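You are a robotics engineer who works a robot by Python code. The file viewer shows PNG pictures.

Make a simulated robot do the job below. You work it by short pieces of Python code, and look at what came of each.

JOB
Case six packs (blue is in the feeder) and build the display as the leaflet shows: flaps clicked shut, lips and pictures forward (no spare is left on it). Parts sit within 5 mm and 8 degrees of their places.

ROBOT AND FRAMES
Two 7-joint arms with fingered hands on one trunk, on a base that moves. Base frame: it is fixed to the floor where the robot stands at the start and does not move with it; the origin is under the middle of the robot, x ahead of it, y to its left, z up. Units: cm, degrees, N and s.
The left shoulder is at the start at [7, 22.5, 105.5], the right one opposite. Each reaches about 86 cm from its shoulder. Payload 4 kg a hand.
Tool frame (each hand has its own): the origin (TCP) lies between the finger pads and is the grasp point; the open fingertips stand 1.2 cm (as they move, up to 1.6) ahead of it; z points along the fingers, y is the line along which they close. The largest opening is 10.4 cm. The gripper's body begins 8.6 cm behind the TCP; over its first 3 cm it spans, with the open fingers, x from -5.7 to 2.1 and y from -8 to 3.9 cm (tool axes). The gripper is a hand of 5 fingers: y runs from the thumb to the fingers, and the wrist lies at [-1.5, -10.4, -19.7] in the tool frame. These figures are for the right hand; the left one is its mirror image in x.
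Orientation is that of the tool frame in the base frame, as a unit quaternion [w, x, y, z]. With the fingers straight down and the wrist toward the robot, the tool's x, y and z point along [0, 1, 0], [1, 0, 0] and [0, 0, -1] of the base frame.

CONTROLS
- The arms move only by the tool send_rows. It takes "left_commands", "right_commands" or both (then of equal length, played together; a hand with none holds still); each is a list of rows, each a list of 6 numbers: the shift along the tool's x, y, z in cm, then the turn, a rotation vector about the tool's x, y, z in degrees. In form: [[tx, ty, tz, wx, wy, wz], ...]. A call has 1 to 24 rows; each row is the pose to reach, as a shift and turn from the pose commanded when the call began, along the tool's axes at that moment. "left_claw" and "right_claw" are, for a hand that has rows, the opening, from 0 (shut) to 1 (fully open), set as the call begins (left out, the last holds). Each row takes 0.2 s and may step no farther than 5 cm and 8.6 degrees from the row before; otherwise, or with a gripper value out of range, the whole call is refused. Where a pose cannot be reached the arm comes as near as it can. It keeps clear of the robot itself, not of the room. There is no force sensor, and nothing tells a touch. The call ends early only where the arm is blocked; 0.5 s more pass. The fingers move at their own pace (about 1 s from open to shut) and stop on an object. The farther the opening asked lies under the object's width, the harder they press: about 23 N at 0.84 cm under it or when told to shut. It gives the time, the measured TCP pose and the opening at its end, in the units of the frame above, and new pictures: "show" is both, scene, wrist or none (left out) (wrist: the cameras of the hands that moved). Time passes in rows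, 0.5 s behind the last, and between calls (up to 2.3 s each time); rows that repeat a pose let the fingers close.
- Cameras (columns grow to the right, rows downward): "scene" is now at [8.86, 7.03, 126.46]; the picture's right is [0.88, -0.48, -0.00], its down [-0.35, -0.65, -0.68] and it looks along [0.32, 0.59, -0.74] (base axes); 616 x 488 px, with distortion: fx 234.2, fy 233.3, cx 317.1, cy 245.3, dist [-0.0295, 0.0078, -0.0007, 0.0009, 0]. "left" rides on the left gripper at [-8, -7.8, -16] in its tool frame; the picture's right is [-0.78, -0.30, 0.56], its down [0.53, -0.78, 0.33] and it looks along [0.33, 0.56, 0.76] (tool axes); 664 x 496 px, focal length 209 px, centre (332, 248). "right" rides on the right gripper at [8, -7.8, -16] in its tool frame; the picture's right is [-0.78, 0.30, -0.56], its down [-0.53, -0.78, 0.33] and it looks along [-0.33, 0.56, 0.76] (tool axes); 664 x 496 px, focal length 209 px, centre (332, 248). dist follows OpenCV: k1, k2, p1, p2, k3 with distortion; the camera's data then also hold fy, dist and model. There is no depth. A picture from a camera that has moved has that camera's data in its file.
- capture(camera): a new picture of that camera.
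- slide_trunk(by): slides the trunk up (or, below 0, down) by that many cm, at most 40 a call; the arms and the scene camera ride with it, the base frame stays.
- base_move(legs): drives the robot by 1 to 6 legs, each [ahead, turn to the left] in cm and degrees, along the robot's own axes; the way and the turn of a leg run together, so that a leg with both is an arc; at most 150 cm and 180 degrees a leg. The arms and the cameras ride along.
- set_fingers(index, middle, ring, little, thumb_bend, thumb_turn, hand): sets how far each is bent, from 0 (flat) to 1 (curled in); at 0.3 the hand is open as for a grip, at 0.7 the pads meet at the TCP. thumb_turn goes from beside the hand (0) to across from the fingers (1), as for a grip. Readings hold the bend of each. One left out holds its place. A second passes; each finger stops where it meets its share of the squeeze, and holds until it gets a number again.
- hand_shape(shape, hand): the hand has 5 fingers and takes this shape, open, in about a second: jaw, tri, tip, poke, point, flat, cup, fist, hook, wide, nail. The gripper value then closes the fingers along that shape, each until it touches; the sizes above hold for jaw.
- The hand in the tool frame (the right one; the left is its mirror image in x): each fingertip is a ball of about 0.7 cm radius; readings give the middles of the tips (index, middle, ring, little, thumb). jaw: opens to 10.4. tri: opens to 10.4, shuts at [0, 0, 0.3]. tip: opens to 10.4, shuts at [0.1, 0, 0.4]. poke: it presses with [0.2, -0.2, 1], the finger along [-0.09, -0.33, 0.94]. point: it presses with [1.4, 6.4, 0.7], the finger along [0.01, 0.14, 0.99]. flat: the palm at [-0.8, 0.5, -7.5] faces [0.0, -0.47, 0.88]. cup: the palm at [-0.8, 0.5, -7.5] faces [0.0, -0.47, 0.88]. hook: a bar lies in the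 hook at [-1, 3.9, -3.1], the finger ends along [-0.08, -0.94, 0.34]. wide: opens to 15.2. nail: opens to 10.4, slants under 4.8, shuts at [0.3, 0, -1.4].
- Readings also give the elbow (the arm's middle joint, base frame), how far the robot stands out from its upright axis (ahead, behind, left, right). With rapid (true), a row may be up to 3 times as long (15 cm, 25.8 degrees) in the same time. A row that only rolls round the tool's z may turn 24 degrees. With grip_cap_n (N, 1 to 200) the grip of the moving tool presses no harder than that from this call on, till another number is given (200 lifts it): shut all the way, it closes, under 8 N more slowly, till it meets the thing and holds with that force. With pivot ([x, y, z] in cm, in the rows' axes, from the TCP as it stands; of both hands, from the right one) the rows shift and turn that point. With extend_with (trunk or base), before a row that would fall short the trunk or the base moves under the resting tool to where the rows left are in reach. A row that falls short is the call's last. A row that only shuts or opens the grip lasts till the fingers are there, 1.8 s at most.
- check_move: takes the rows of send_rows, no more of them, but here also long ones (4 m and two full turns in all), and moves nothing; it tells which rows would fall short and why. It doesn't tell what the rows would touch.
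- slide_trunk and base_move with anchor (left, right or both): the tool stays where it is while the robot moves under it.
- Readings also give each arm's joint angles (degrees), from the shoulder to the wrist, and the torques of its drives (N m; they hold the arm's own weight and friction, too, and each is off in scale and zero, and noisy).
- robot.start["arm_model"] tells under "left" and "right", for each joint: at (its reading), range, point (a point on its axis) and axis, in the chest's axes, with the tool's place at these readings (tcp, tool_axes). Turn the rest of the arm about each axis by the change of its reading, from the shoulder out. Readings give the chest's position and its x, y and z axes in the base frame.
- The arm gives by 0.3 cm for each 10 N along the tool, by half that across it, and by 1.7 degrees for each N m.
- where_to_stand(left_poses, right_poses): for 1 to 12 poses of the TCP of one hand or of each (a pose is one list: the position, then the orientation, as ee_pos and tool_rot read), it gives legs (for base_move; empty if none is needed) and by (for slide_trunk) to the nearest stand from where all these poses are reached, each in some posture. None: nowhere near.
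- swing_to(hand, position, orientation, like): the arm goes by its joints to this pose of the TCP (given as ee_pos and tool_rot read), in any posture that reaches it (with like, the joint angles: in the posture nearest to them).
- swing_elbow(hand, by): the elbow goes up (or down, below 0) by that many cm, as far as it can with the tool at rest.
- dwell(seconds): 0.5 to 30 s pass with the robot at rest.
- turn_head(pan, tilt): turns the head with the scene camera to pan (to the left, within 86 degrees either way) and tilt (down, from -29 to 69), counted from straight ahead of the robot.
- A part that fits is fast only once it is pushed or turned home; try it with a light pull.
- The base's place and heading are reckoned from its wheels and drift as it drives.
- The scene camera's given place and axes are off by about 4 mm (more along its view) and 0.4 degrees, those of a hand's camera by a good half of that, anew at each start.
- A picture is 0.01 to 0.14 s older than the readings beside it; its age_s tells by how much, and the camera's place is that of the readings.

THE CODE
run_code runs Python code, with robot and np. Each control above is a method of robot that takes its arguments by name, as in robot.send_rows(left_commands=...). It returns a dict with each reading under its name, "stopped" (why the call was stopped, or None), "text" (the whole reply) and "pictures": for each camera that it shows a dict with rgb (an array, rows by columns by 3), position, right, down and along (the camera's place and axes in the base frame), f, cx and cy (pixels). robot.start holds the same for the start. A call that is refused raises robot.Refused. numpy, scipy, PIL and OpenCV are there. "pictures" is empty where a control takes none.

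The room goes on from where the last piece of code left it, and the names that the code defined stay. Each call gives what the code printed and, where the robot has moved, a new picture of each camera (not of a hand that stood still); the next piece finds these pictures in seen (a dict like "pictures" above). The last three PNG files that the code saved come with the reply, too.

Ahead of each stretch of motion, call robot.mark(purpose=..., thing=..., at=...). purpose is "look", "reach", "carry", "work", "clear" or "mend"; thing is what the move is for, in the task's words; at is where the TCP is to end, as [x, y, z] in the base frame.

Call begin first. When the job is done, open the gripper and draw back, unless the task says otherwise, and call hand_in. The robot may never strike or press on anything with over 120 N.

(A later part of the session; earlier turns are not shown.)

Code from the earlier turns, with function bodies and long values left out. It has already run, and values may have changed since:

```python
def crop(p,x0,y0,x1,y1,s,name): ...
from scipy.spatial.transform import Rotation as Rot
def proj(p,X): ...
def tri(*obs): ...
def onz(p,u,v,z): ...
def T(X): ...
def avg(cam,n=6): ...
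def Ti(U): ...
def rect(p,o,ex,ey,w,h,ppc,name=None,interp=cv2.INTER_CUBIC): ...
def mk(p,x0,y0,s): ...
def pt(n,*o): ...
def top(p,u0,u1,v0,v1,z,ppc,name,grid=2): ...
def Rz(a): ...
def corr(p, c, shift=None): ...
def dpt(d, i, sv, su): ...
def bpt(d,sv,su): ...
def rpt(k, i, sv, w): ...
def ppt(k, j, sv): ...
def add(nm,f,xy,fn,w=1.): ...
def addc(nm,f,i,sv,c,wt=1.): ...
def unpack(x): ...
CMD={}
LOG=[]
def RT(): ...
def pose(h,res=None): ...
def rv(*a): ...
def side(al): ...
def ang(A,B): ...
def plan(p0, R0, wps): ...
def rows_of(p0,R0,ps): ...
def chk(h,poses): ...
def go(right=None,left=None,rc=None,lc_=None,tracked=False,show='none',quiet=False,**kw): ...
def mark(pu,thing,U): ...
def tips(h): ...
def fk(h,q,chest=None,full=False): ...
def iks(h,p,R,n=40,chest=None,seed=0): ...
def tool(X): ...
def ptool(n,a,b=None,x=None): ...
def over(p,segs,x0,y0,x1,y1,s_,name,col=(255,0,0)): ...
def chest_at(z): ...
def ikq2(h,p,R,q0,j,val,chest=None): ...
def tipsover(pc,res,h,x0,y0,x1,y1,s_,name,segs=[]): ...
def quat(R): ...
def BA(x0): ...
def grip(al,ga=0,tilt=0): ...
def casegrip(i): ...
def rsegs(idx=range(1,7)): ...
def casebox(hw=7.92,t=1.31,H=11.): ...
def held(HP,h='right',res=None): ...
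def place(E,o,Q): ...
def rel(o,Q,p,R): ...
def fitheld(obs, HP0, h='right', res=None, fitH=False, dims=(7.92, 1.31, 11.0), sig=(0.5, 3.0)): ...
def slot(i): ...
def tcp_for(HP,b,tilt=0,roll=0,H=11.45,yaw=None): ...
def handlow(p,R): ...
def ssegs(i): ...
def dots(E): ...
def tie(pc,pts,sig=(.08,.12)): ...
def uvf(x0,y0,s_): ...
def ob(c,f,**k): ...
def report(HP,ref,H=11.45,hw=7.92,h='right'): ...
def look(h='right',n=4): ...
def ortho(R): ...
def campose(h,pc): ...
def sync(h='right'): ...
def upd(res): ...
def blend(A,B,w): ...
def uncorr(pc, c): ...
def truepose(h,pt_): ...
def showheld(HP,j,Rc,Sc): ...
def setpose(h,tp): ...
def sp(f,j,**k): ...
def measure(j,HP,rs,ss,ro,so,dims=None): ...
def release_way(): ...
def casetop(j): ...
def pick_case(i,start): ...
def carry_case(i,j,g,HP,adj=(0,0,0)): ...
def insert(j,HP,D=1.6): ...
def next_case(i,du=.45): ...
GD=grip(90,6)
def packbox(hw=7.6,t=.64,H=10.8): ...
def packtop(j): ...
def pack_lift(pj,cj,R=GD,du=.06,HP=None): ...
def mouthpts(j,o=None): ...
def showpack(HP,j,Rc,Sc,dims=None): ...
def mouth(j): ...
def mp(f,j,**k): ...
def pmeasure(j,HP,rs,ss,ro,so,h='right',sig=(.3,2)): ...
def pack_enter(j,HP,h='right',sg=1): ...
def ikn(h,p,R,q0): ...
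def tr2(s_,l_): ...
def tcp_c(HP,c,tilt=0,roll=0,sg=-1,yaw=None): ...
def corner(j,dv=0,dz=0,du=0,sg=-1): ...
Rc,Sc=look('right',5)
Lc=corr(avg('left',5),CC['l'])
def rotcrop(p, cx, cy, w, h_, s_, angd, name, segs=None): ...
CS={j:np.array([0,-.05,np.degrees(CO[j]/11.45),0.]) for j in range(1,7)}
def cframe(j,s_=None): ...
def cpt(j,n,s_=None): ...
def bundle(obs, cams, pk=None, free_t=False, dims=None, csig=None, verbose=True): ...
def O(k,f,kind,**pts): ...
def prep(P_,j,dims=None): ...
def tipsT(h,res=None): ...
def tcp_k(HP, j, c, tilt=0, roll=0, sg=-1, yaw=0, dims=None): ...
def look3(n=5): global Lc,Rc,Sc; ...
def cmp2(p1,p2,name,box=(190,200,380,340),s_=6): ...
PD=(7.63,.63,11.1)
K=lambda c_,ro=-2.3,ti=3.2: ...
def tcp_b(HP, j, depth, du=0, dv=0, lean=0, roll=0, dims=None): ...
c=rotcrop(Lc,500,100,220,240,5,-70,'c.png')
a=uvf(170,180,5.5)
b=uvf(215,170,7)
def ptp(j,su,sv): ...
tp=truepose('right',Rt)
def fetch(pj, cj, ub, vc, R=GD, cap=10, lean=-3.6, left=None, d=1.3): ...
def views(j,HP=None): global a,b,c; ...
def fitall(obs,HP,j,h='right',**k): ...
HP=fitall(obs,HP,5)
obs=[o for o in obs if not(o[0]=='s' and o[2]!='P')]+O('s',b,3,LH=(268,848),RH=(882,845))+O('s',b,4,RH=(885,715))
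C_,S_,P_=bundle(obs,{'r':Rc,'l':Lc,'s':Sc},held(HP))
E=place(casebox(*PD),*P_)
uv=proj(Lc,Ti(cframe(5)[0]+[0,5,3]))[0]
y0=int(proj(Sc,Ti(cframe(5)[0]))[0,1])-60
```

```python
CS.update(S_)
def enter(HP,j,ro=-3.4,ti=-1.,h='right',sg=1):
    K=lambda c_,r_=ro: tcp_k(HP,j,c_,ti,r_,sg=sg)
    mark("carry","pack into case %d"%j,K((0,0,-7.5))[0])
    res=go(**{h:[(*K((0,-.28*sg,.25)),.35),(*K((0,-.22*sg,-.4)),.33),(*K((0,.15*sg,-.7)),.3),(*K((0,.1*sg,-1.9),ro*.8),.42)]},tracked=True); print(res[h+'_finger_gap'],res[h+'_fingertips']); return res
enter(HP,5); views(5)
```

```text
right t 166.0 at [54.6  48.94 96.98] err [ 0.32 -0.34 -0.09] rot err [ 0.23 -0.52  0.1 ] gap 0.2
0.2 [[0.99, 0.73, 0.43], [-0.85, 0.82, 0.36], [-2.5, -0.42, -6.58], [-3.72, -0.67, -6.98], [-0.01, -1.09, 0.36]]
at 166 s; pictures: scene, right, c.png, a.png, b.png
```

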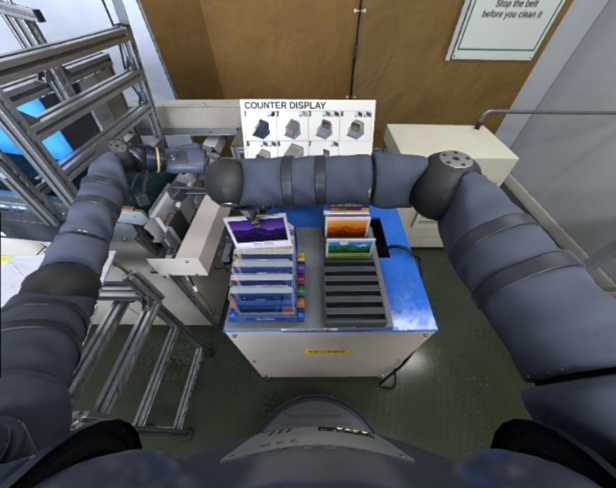

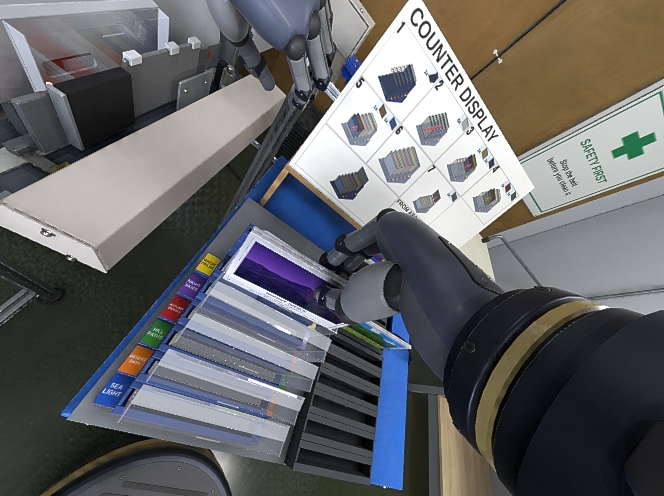

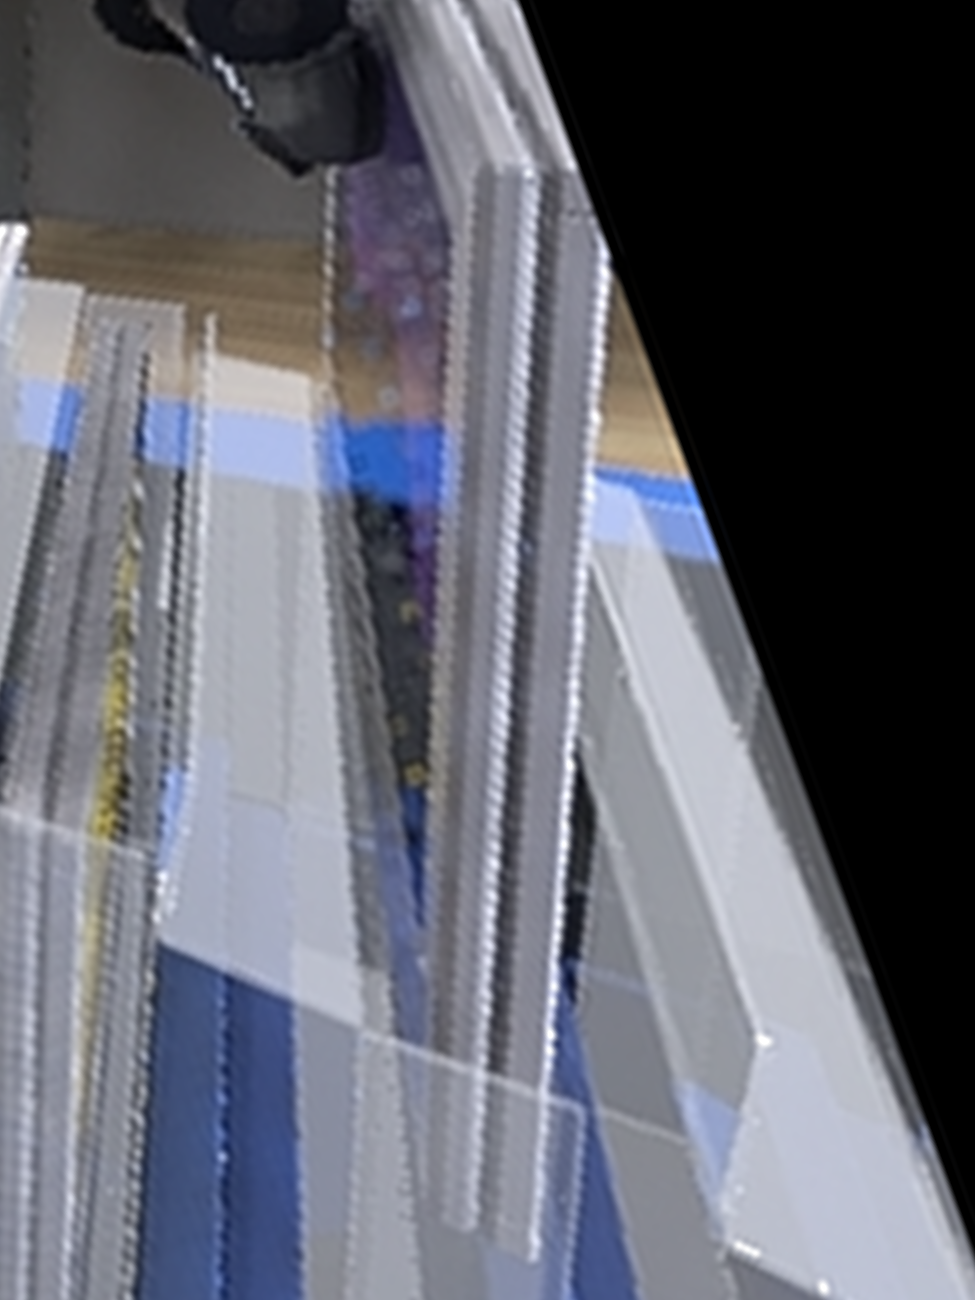

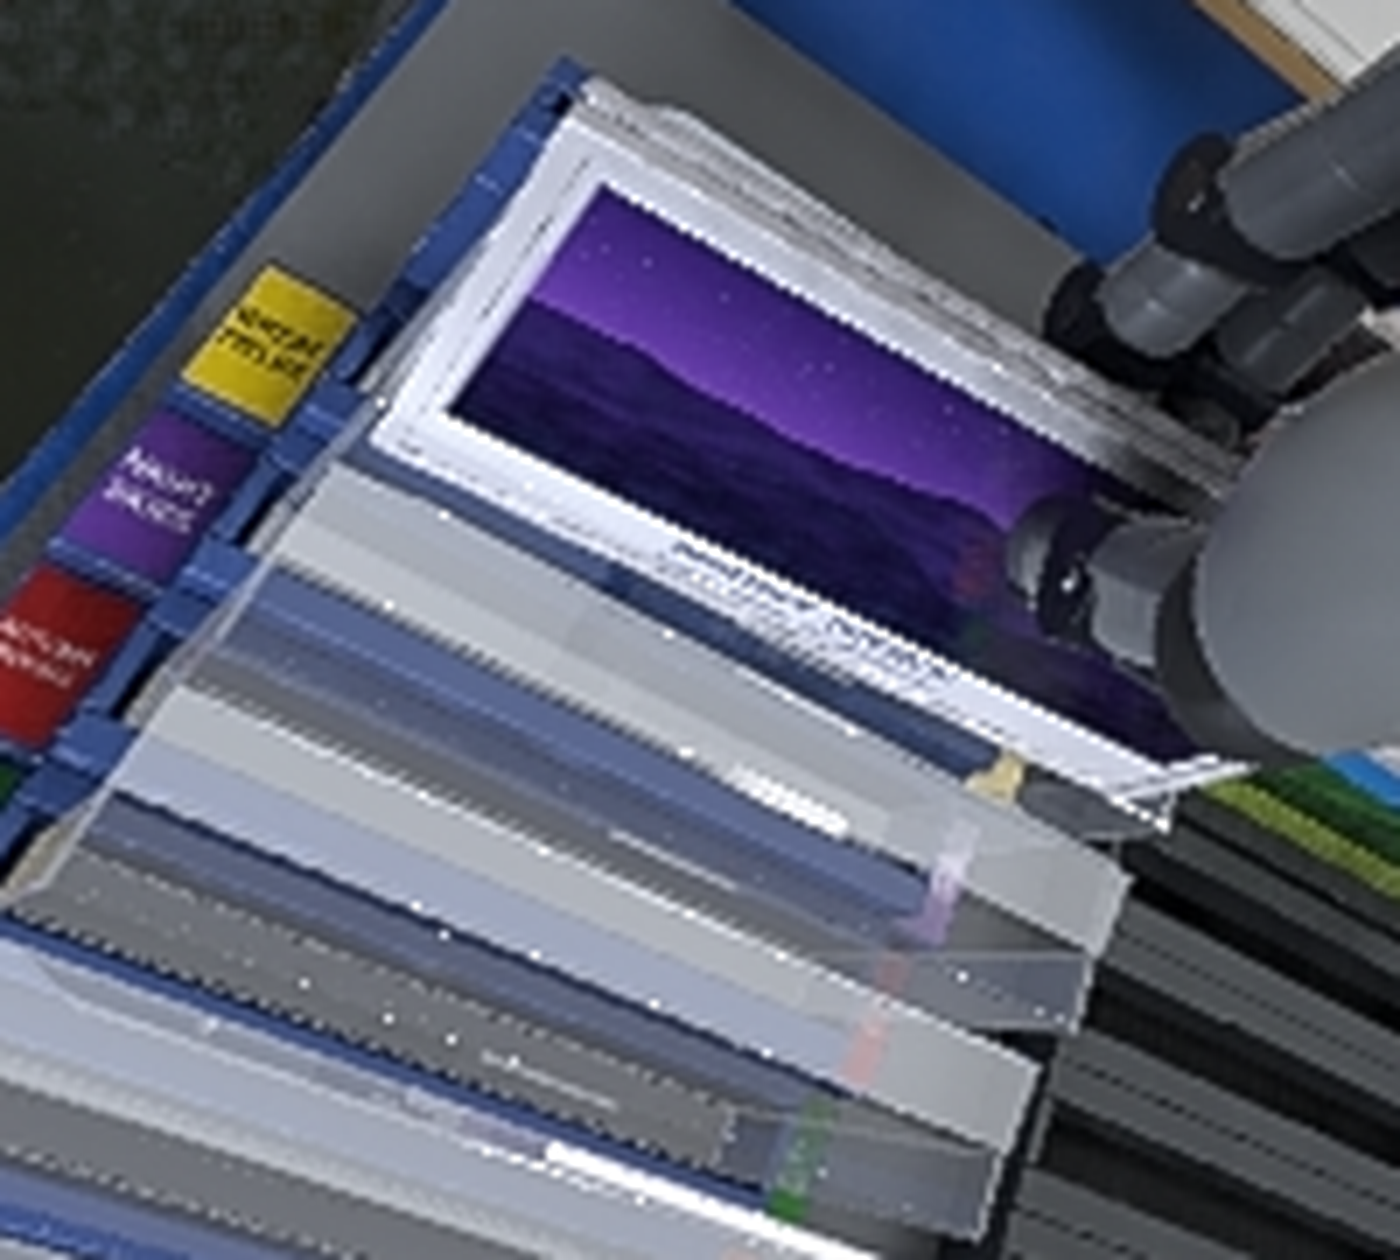

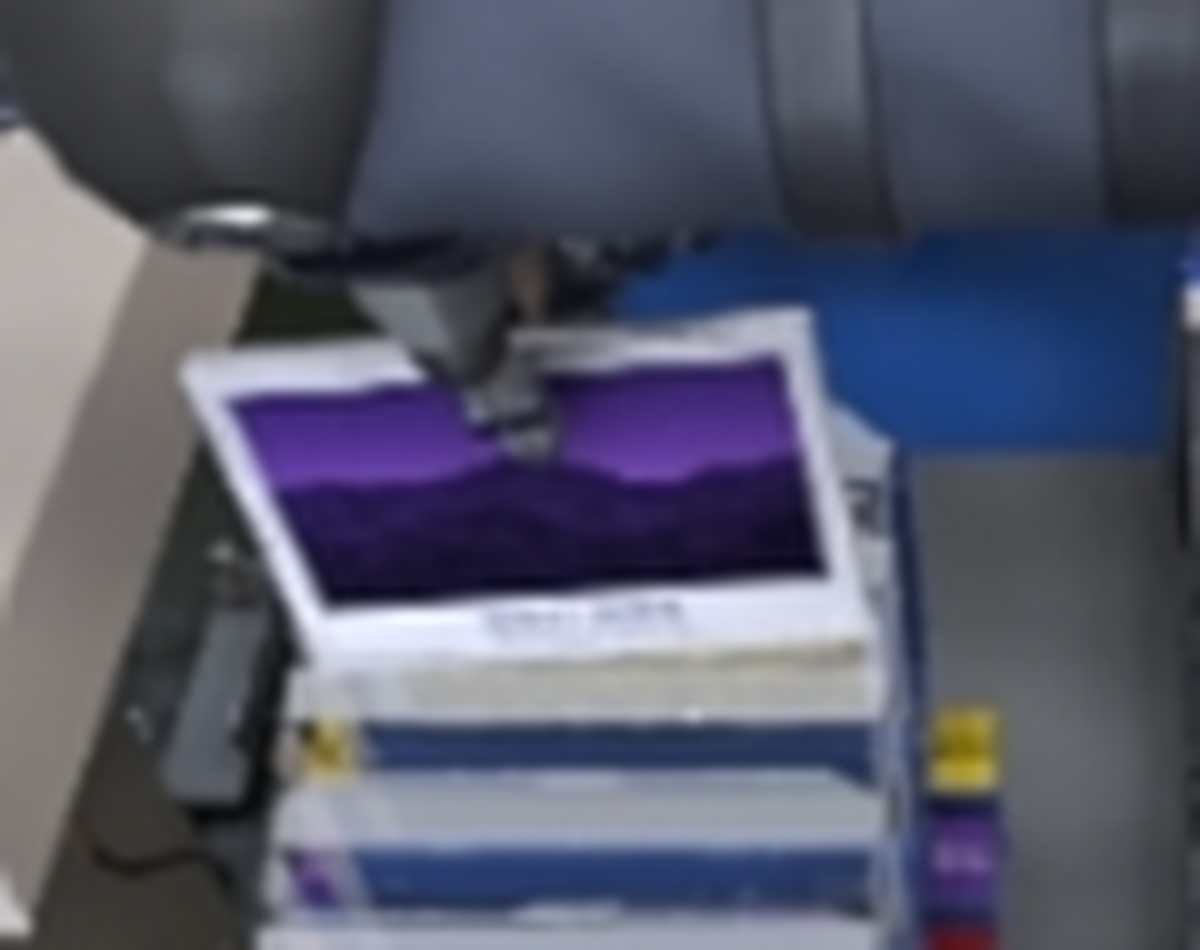

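```python
def home(HP,j,pin,h='right',du=-.08):
    dep=PD[2]-pin-1.85
    w=[(*tcp_b(HP,j,3.6,du,0,0,-.3),.9),(*tcp_b(HP,j,dep,du,0,0,.3),1.1)]
    res=go(**{h:w},tracked=True,show='none'); print(res[h+'_joint torques'],LOG[-2][h+'_joint torques'])
    p,R=CMD[h]; CS[j][2]=0; mark("clear","pack",p+[0,0,2])
    go(**{h:[(p,R,1)]*2},**({'rc':.11} if h=='right' else {'lc_':.11}),tracked=True,quiet=True); return p,R
p,R=home(HP,5,1.7)
G11=grip(90,11); g=packtop(5)+[-.1,-.2,3.2]
mark("reach","red pack",g-[0,0,4.5])
res=go(right=[(p+[0,-.3,2.4],R,1.2),((58,40,94.5),GD,3.5),(g+[-1.2,2,3.5],G11,4),(g,G11,1.5)],tracked=True)
look3()
c=rotcrop(Lc,480,110,240,240,5,-70,'c.png')
crop(Rc,170,180,420,400,5.5,'a.png'); a=uvf(170,180,5.5)
crop(Sc,215,170,395,300,7,'b.png'); b=uvf(215,170,7)
```

```text
right t 167.9 at [54.28 48.43 91.01] err [ 0.32 -0.23 -0.04] rot err [ 0.23 -0.4  -0.2 ] gap 0.19
[15.27, -0.25, 7.17, 0.81, -0.94, 0.12, 0.12] [15.91, 0.46, 7.63, -0.35, -0.85, 0.19, 0.12]
right t 172.6 at [73.18 23.32 86.2 ] err [ 0.22 -0.24  0.35] rot err [-0.06 -0.88  0.14] gap 0.95
at 173 s; pictures: scene, right, c.png, a.png, b.png
```

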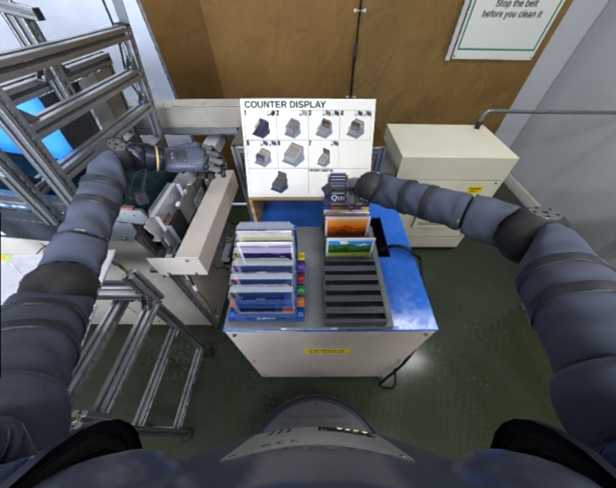

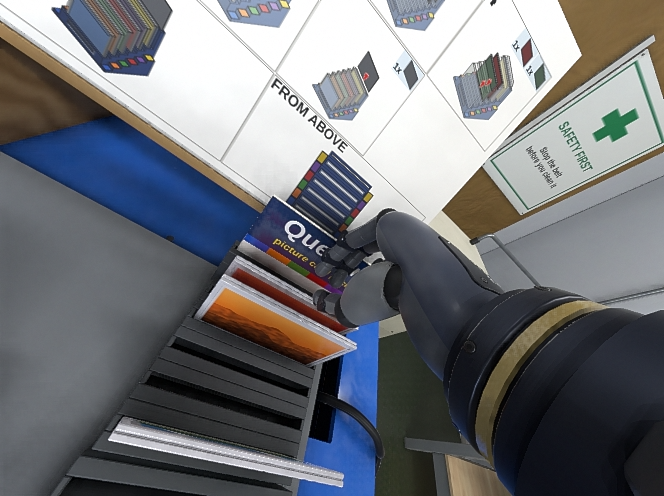

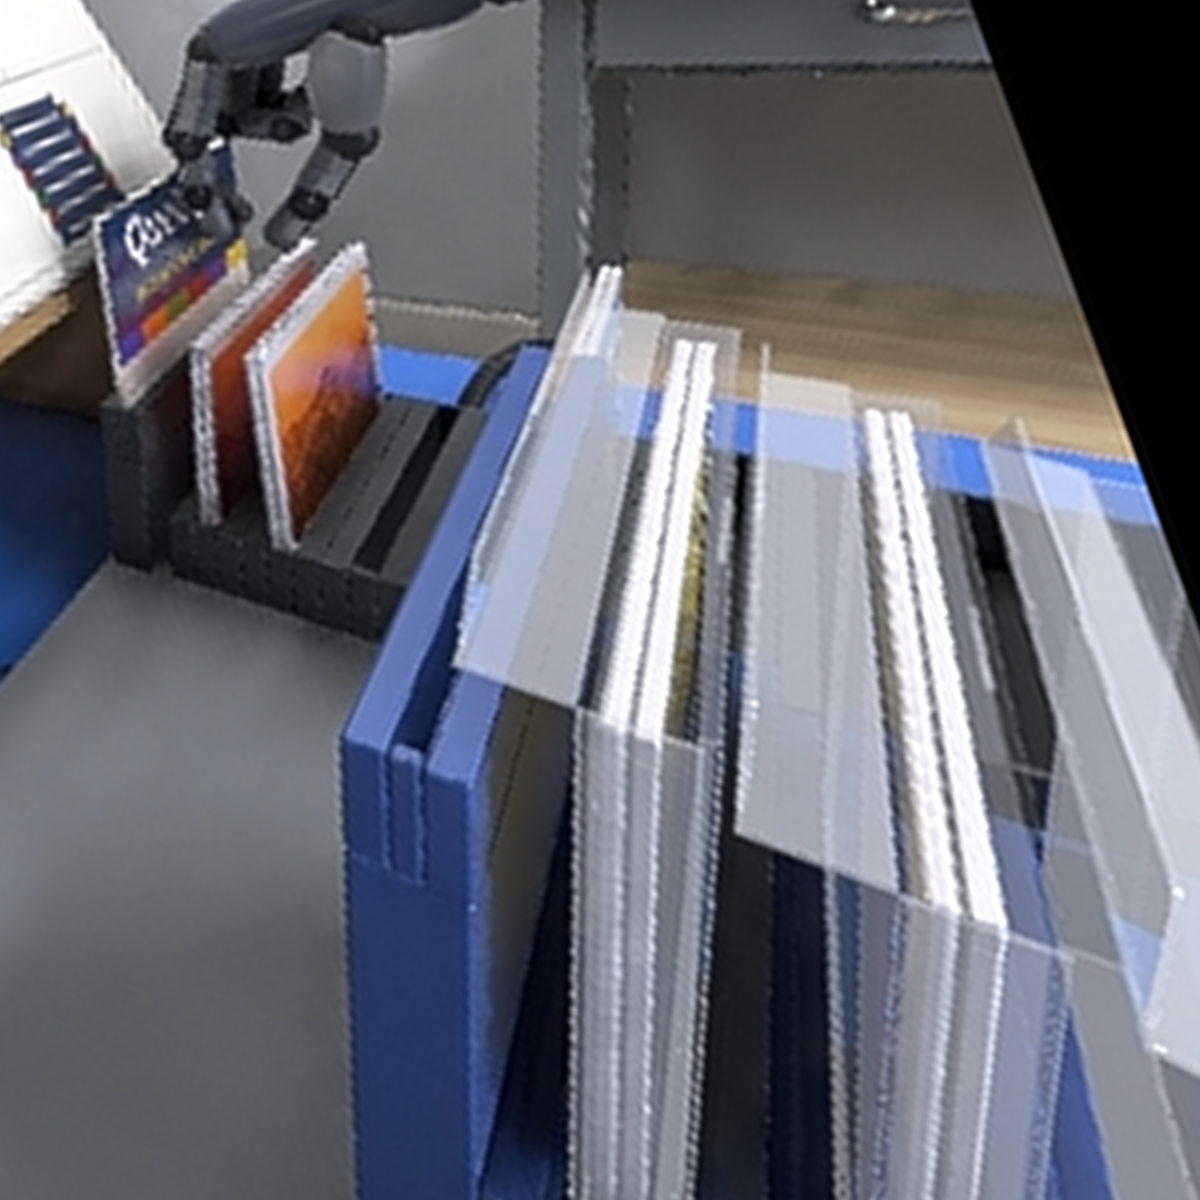

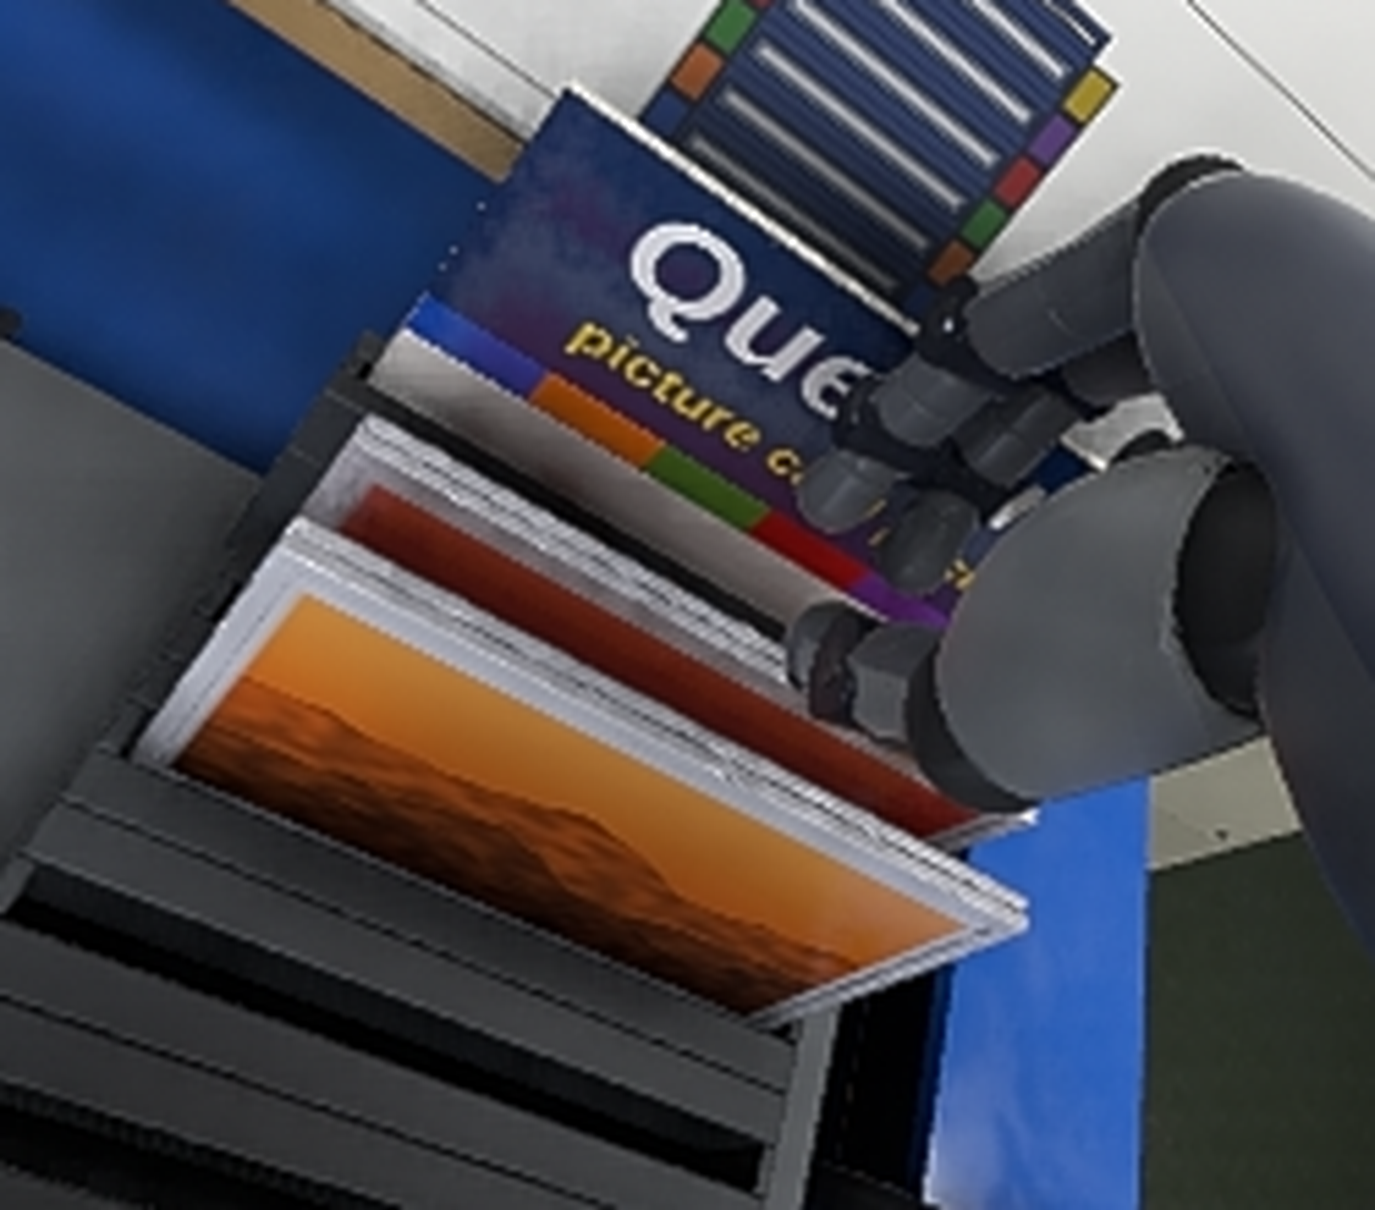

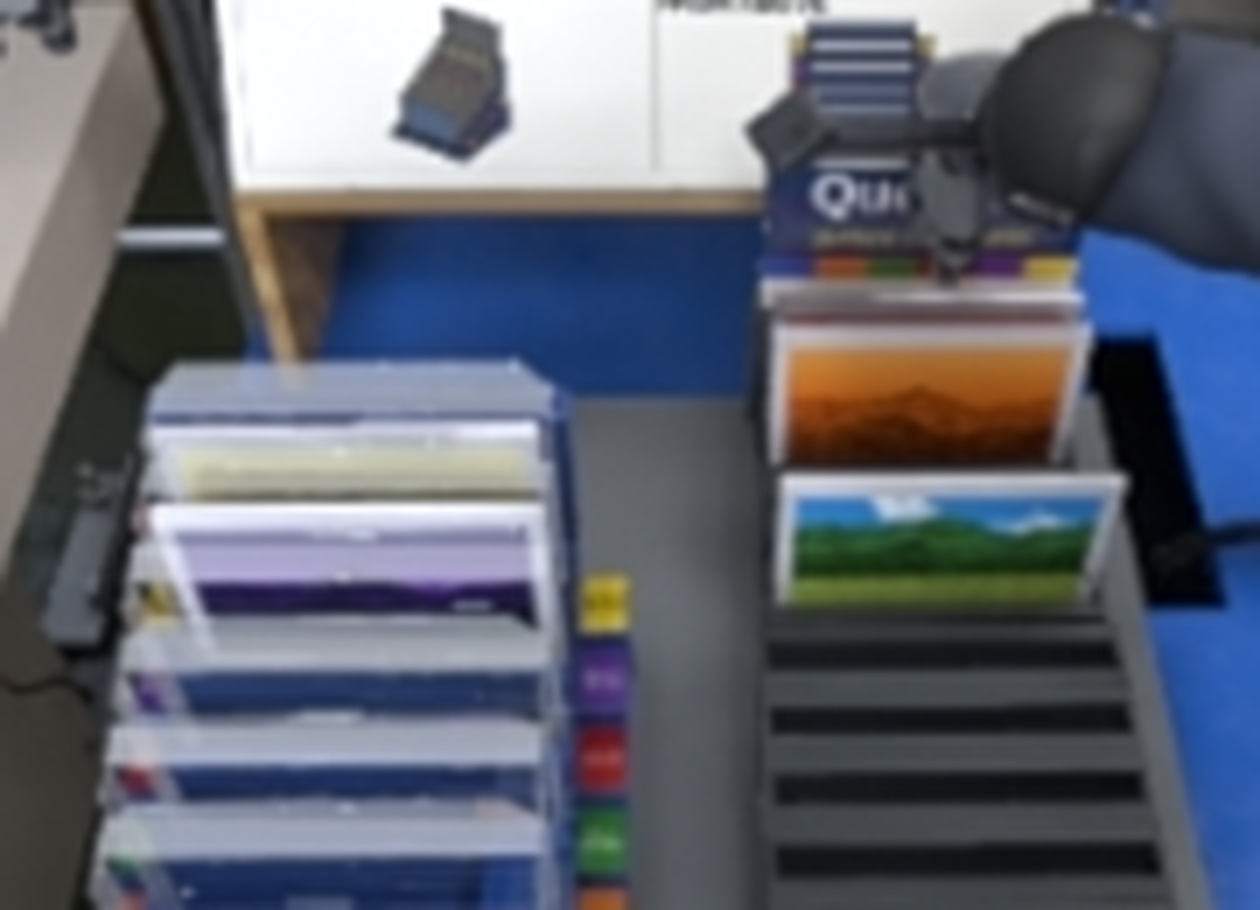

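```python
def rk(j,su,sv): return np.array([61.05+2.99*(j-1)+su*.47,23.75+sv*7.87,74.6])
pts=[(Ti(ptp(5,-1,1)),a(352,437)),(Ti(ptp(5,1,1)),a(368,413)),(Ti(ptp(5,-1,-1)),a(1037,820)),(Ti(rk(3,-1,1)),a(5,915)),(Ti(rk(3,1,1)),a(37,868)),(Ti(rk(3,1,-1)),a(762,1148)),(Ti(rk(3,-1,-1)),a(753,1188))]
Rt=tie(Rc,pts,(.2,.25)); tp=truepose('right',Rt); print(tp[0]-CMD['right'][0],np.degrees(Rot.from_matrix(tp[1]@CMD['right'][1].T).as_rotvec()))
for xy in [(352,437),(368,413),(1037,820),(285,543),(300,515),(1027,925),(1027,903)]: print(T(onz(Rt,*a(*xy),82.63)))
X,e=tri((Rt,*a(565,90)),(Lc,*c(97,218)),(Sc,*b(768,160))); print('header TL',T(X),e)
X,e=tri((Rt,*a(352,437)),(Lc,*c(208,350))); print('red TLF',T(X),e)
X,e=tri((Rt,*a(370,380)),(Lc,*c(122,397))); print('header L at holder',T(X),e)
X,e=tri((Rt,*a(935,320)),(Lc,*c(165,135))); print('PIP',T(X),e, tp[0])
```

```text
tie [-0.16  0.01 -0.21  0.1   0.19 -0.19] res [-0.52  0.79  0.05  0.13 -0.73  0.46 -0.91  0.07  0.32 -1.39  1.21 -1.01  0.85  0.92]
[ 0.15 -0.05  0.42] [-0.27 -1.02  0.13]
[72.85 31.39 82.63]
[73.4  31.4  82.63]
[72.86 16.01 82.63]
[70.71 31.32 82.63]
[71.23 31.37 82.63]
[70.71 16.02 82.63]
[71.12 16.07 82.63]
header TL [76.61 31.83 88.24] [0.11, 0.09, 0.09]
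red TLF [72.6  31.38 82.81] [0.13, 0.13]
header L at holder [76.08 31.72 79.81] [0.15, 0.15]
PIP [75.86 25.25 90.05] [0.53, 0.53] [73.11 23.51 86.28]
at 173 s; pictures: none, as the robot has not moved
```

```python
uv=proj(Lc,Ti(tp[0]+[0,0,2]))[0]; d=rotcrop(Lc,uv[0],uv[1],70,70,16,-70,'c.png',[[Ti(tp[0]+[du,0,-6]),Ti(tp[0]+[du,0,6])] for du in (-4,-3,-2,-1,0,1,2,3,4)]+[[Ti(tp[0]+[-5,0,dz]),Ti(tp[0]+[5,0,dz])] for dz in (-1,0,1,2,3,4)])
print(tips('right')-pose('right')[0]); print((proj(Lc,Ti(ptp(5,-1,1)))[0]),c(208,350))
```

```text
[[ 1.26  0.87 -0.14]
 [ 0.82 -0.94 -0.04]
 [-1.86 -2.5   5.35]
 [-2.02 -3.64  5.94]
 [-1.28 -0.   -0.58]]
[405.95 167.84] (np.float64(406.20098972397216), np.float64(166.57089430333176))
at 173 s; pictures: c.png
```

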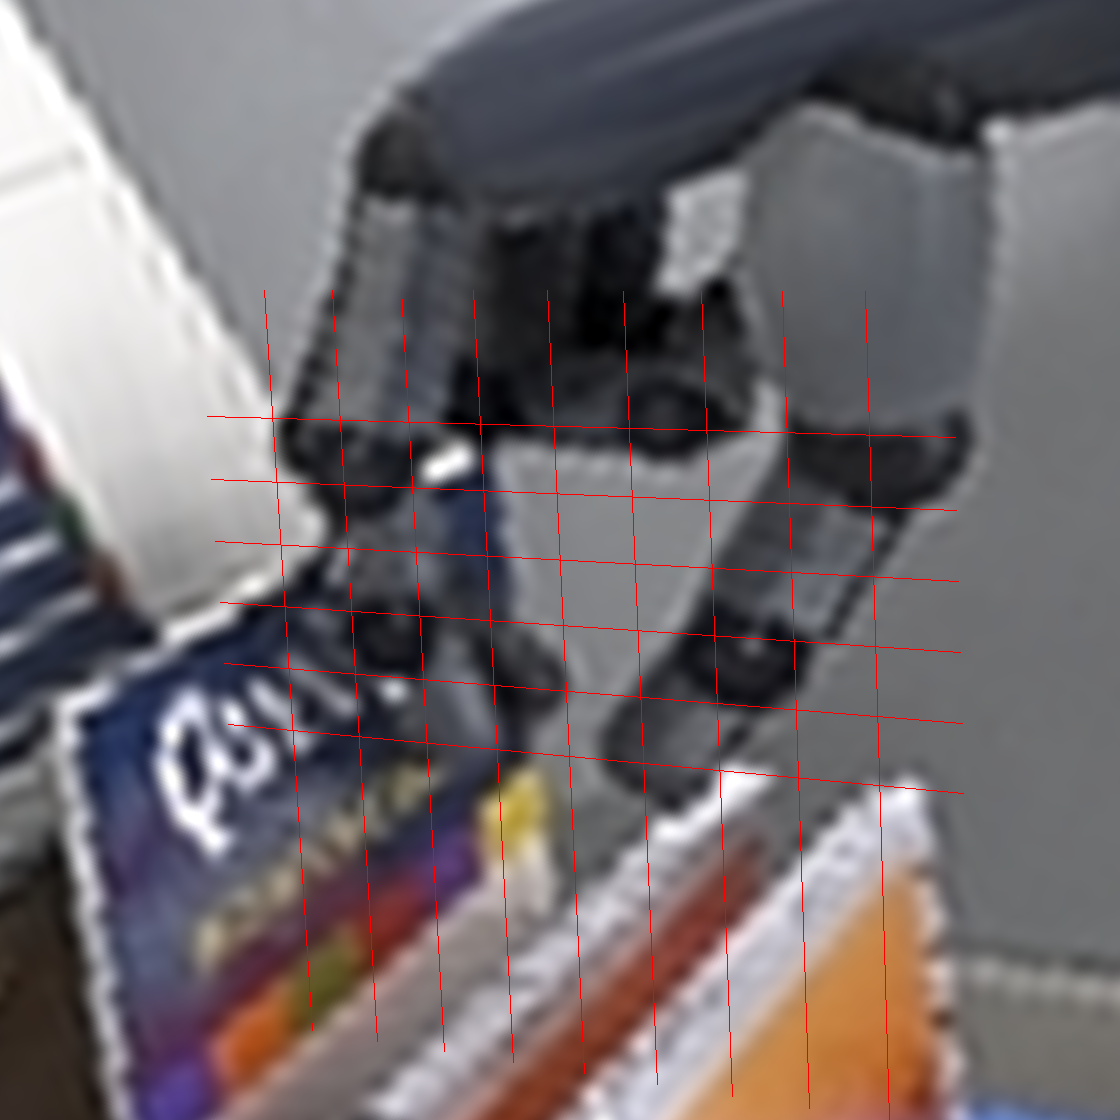

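```python
setpose('right',tp); G12=grip(90,12)
t0=packtop(5); z=t0[2]; v=23.7-.15; g=np.array([72.92,v,z-1.1])
res=go(right=[((73.2,v,z+1.5),G12,1.1),((73.2,v,z+.4),G12,.6),((73.05,v,z-.4),G12,.45),(g,G12,.4)],tracked=True,quiet=True,show='wrist'); Rg=res['pictures']['right']
Qp=rv(0,-7,0); HP=rel(g+Qp@[.1,.2,1.12],Qp,g,G12)
cj=4; p1,R1=tcp_k(HP,cj,(0,-.45,.95),0,-3,sg=1)
mark("carry","red pack to case 4",p1-[0,0,9])
zc=p1[2]+2.4
w=[(g,G12,1)]*4+[(g+[-.1,0,3.4],G12,1.15),(g+[-.3,0,7],G12,1.9),(g+[-.6,0,12.2],grip(90,8),2.7),([g[0]-3,g[1]+2,97.5],GD,3.2),([p1[0]+1.5,g[1]+8,zc],R1,3.6),(p1+[0,-1,zc-p1[2]],R1,3.8),(p1,R1,1.)]
pl,Rl=CMD['left']
res=go(right=w,left=[(pl,Rl,1)]*10+[(pl+[-6.5,0,-1],Rl,.8)],rc=0,grip_cap_n=10,tracked=True); print(res['right_joint angles'],res['right_finger_gap'],res['right_fingertips'],T(res['left_elbow']))
views(4)
```

```text
right t 181.8 at [50.83 48.76 99.18] err [ 0.41 -0.23  0.17] rot err [ 0.33  0.55 -0.09] gap 0.44
left t 181.8 at [65.88 63.42 97.51] err [ 0.04 -0.16  0.15] rot err [-0.02  0.28  0.2 ] gap 2.13
[93.4, -4.4, -91.4, 92.6, 51.3, -94.9, 94.3] 0.44 [[0.95, 0.72, 0.35], [-0.99, 0.78, 0.31], [-2.52, -0.37, -6.64], [-3.77, -0.42, -7.08], [-0.05, -0.87, 0.09]] [ 25.82  80.34 100.39]
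at 182 s; pictures: scene, right, left, c.png, a.png, b.png
```

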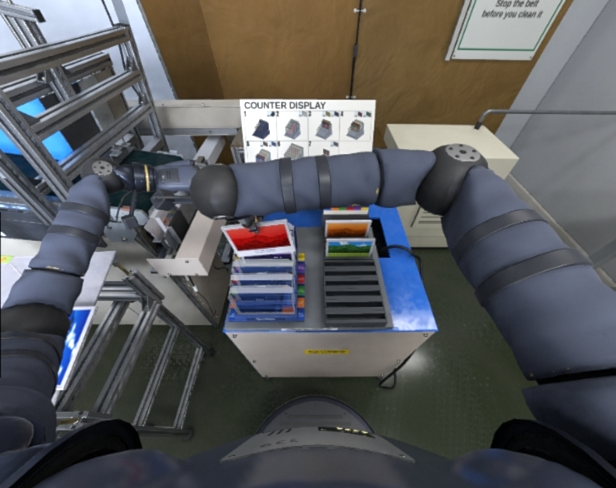

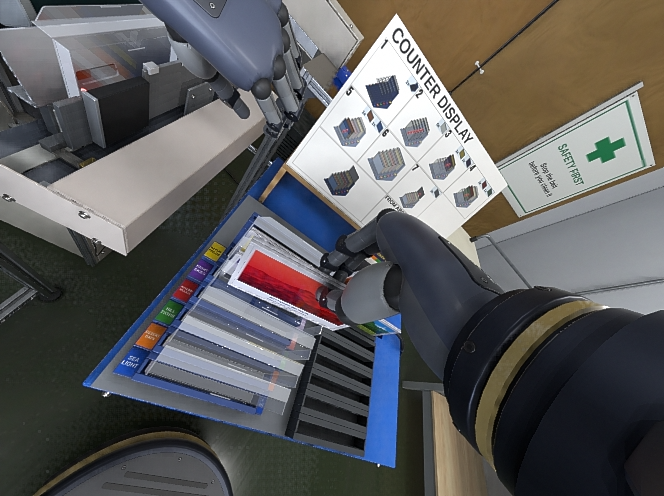

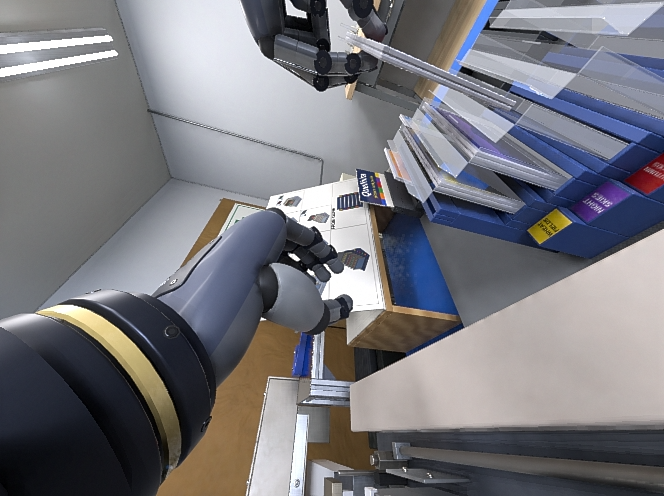

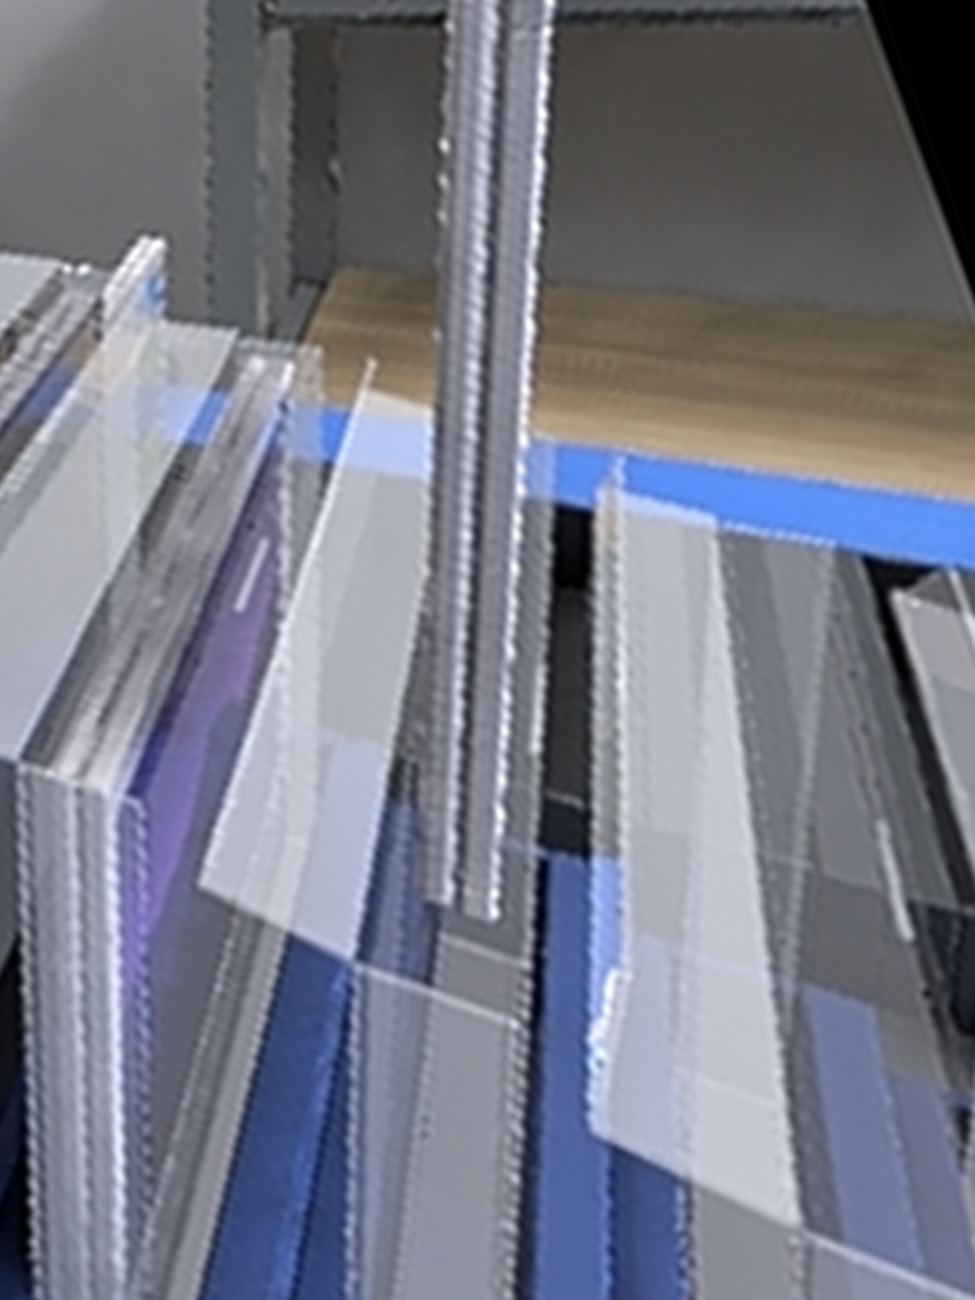

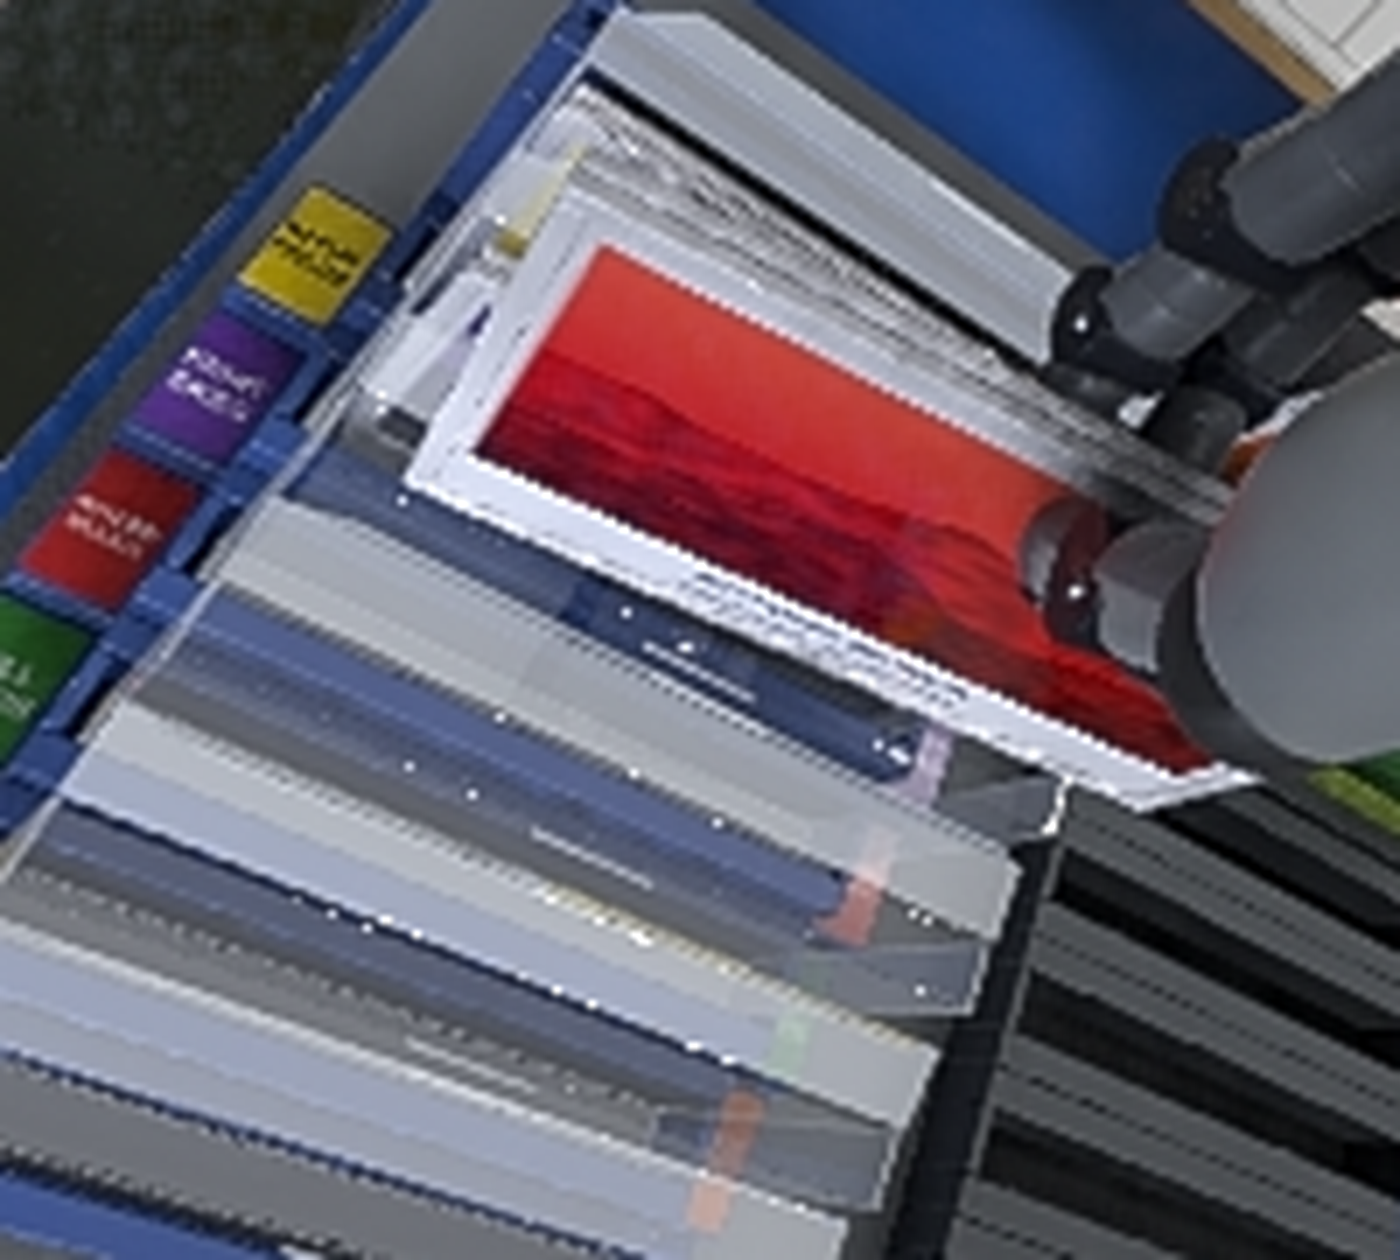

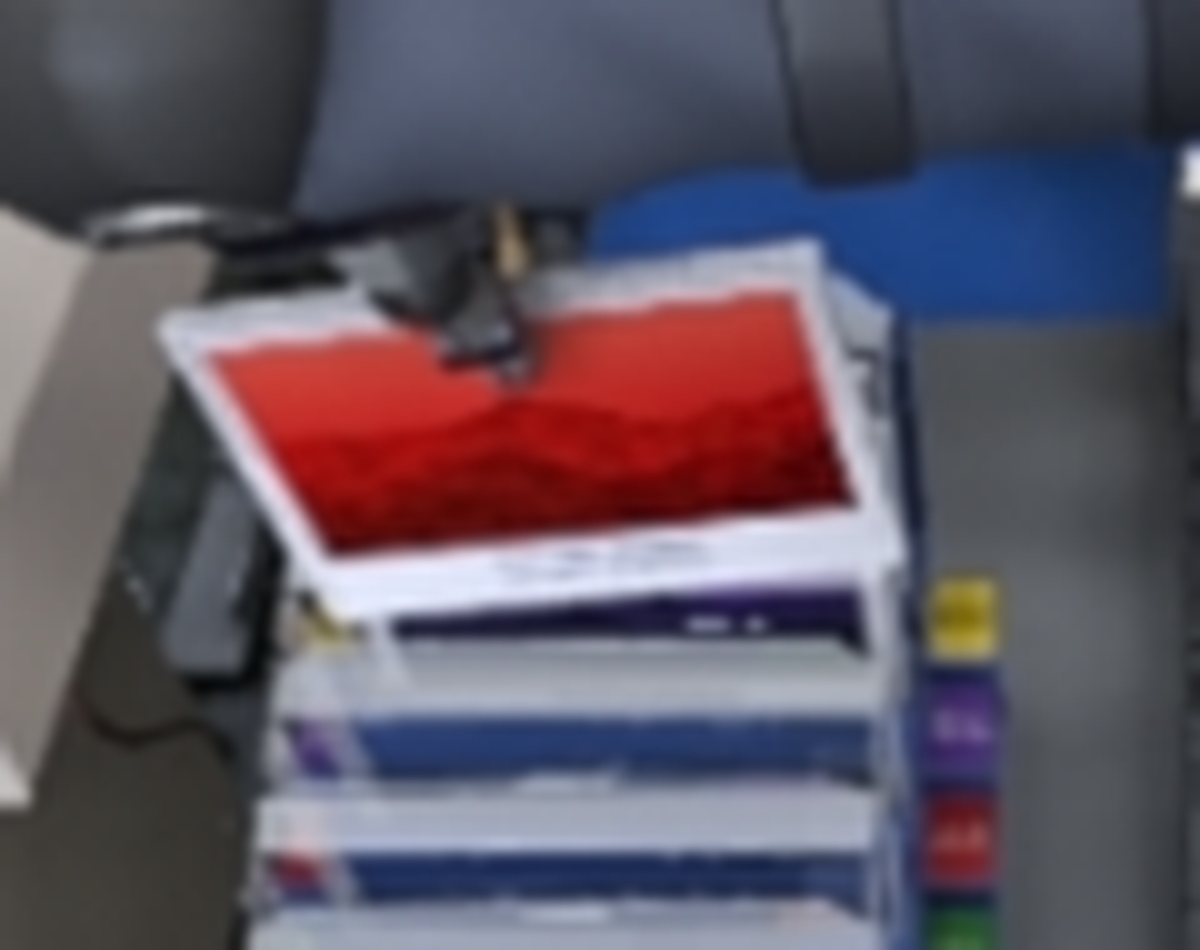

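```python
obs=O('l',c,4,LH=(355,962),LF=(522,1022),LP=(200,885),RP=(368,388),RF=(555,448))+O('l',c,5,LH=(20,763),LF=(143,803),RF=(322,350),RH=(238,333))+O('l',c,3,LP=(592,1133),LH=(800,1232),RP=(598,490),RH=(717,517),RF=(838,547))+O('l',c,'P',BLF=(500,920),BLR=(420,897))
obs+=O('r',a,4,RF=(1050,835))+O('r',a,3,LP=(272,497),LH=(213,575),RP=(1020,872),RH=(988,942),RF=(968,1012))+O('r',a,2,LP=(122,705),LH=(60,795),RP=(940,1052),RH=(905,1127),RF=(882,1207))+O('r',a,'P',TLF=(565,187),TLH=(582,145),BLF=(405,480),BRF=(1140,812))
obs+=O('s',b,'P',TLF=(160,333),TRH=(822,240),BLF=(335,622),BRF=(905,562))+O('s',b,3,LH=(272,718),RH=(885,715))+O('s',b,2,LH=(255,853),RH=(875,850))
HP=fitall(obs,HP,4)
```

```text
rms 0.88 bad [('l', 4, 'RP', [1.4, 2.2]), ('l', 4, 'RF', [-2.8, -2.0]), ('r', 2, 'RP', [-1.7, -2.1]), ('s', 3, 'RH', [-2.0, 0.0])]
{'r': [-0.35, -0.03, -0.32, -0.04, -0.14, 0.0], 'l': [0.15, 0.22, -0.19, 0.12, 0.31, -0.08], 's': [-0.02, 0.04, -0.0, -0.11, -0.05, 0.02]}
{2: [0.0, -0.13, -1.24, 0.24], 3: [0.0, -0.08, -0.74, -0.07], 4: [0.02, -0.1, -0.74, -0.07], 5: [0.0, -0.04, -0.33, 0.17]} dims [ 7.63  0.63 11.1 ]
in case frame: rot [-6.17  0.37  1.81] BL [-0.1  -1.21  0.03] BR [ 0.39 -1.11  1.66]
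true-cmd [ 0.2   0.03 -0.01] [ 0.55  0.65 -0.02]
pinch in pack [-0.16 -0.01 -0.93]
at 182 s; pictures: none, as the robot has not moved
```

```python
K=lambda c_,r_: tcp_k(HP,4,c_,0,r_,sg=1)
mark("carry","red pack into case 4",K((0,0,-8),0)[0])
res=go(right=[(*K((0,-1.,-.05),-6),.3,1.),(*K((0,-.5,-.5),-5.5),.35),(*K((0,.12,-.75),-4.3),.33),(*K((0,.08,-1.9),-2.8),.42)],tracked=True); print(res['right_finger_gap'],res['right_fingertips'])
views(4)
```

```text
right t 184.5 at [50.65 49.38 96.75] err [ 0.2  -0.29  0.08] rot err [-0.54 -0.12 -0.08] gap 0.44
0.44 [[0.95, 0.72, 0.35], [-0.99, 0.78, 0.31], [-2.52, -0.37, -6.64], [-3.77, -0.42, -7.08], [-0.05, -0.87, 0.09]]
at 185 s; pictures: scene, right, c.png, a.png, b.png
```

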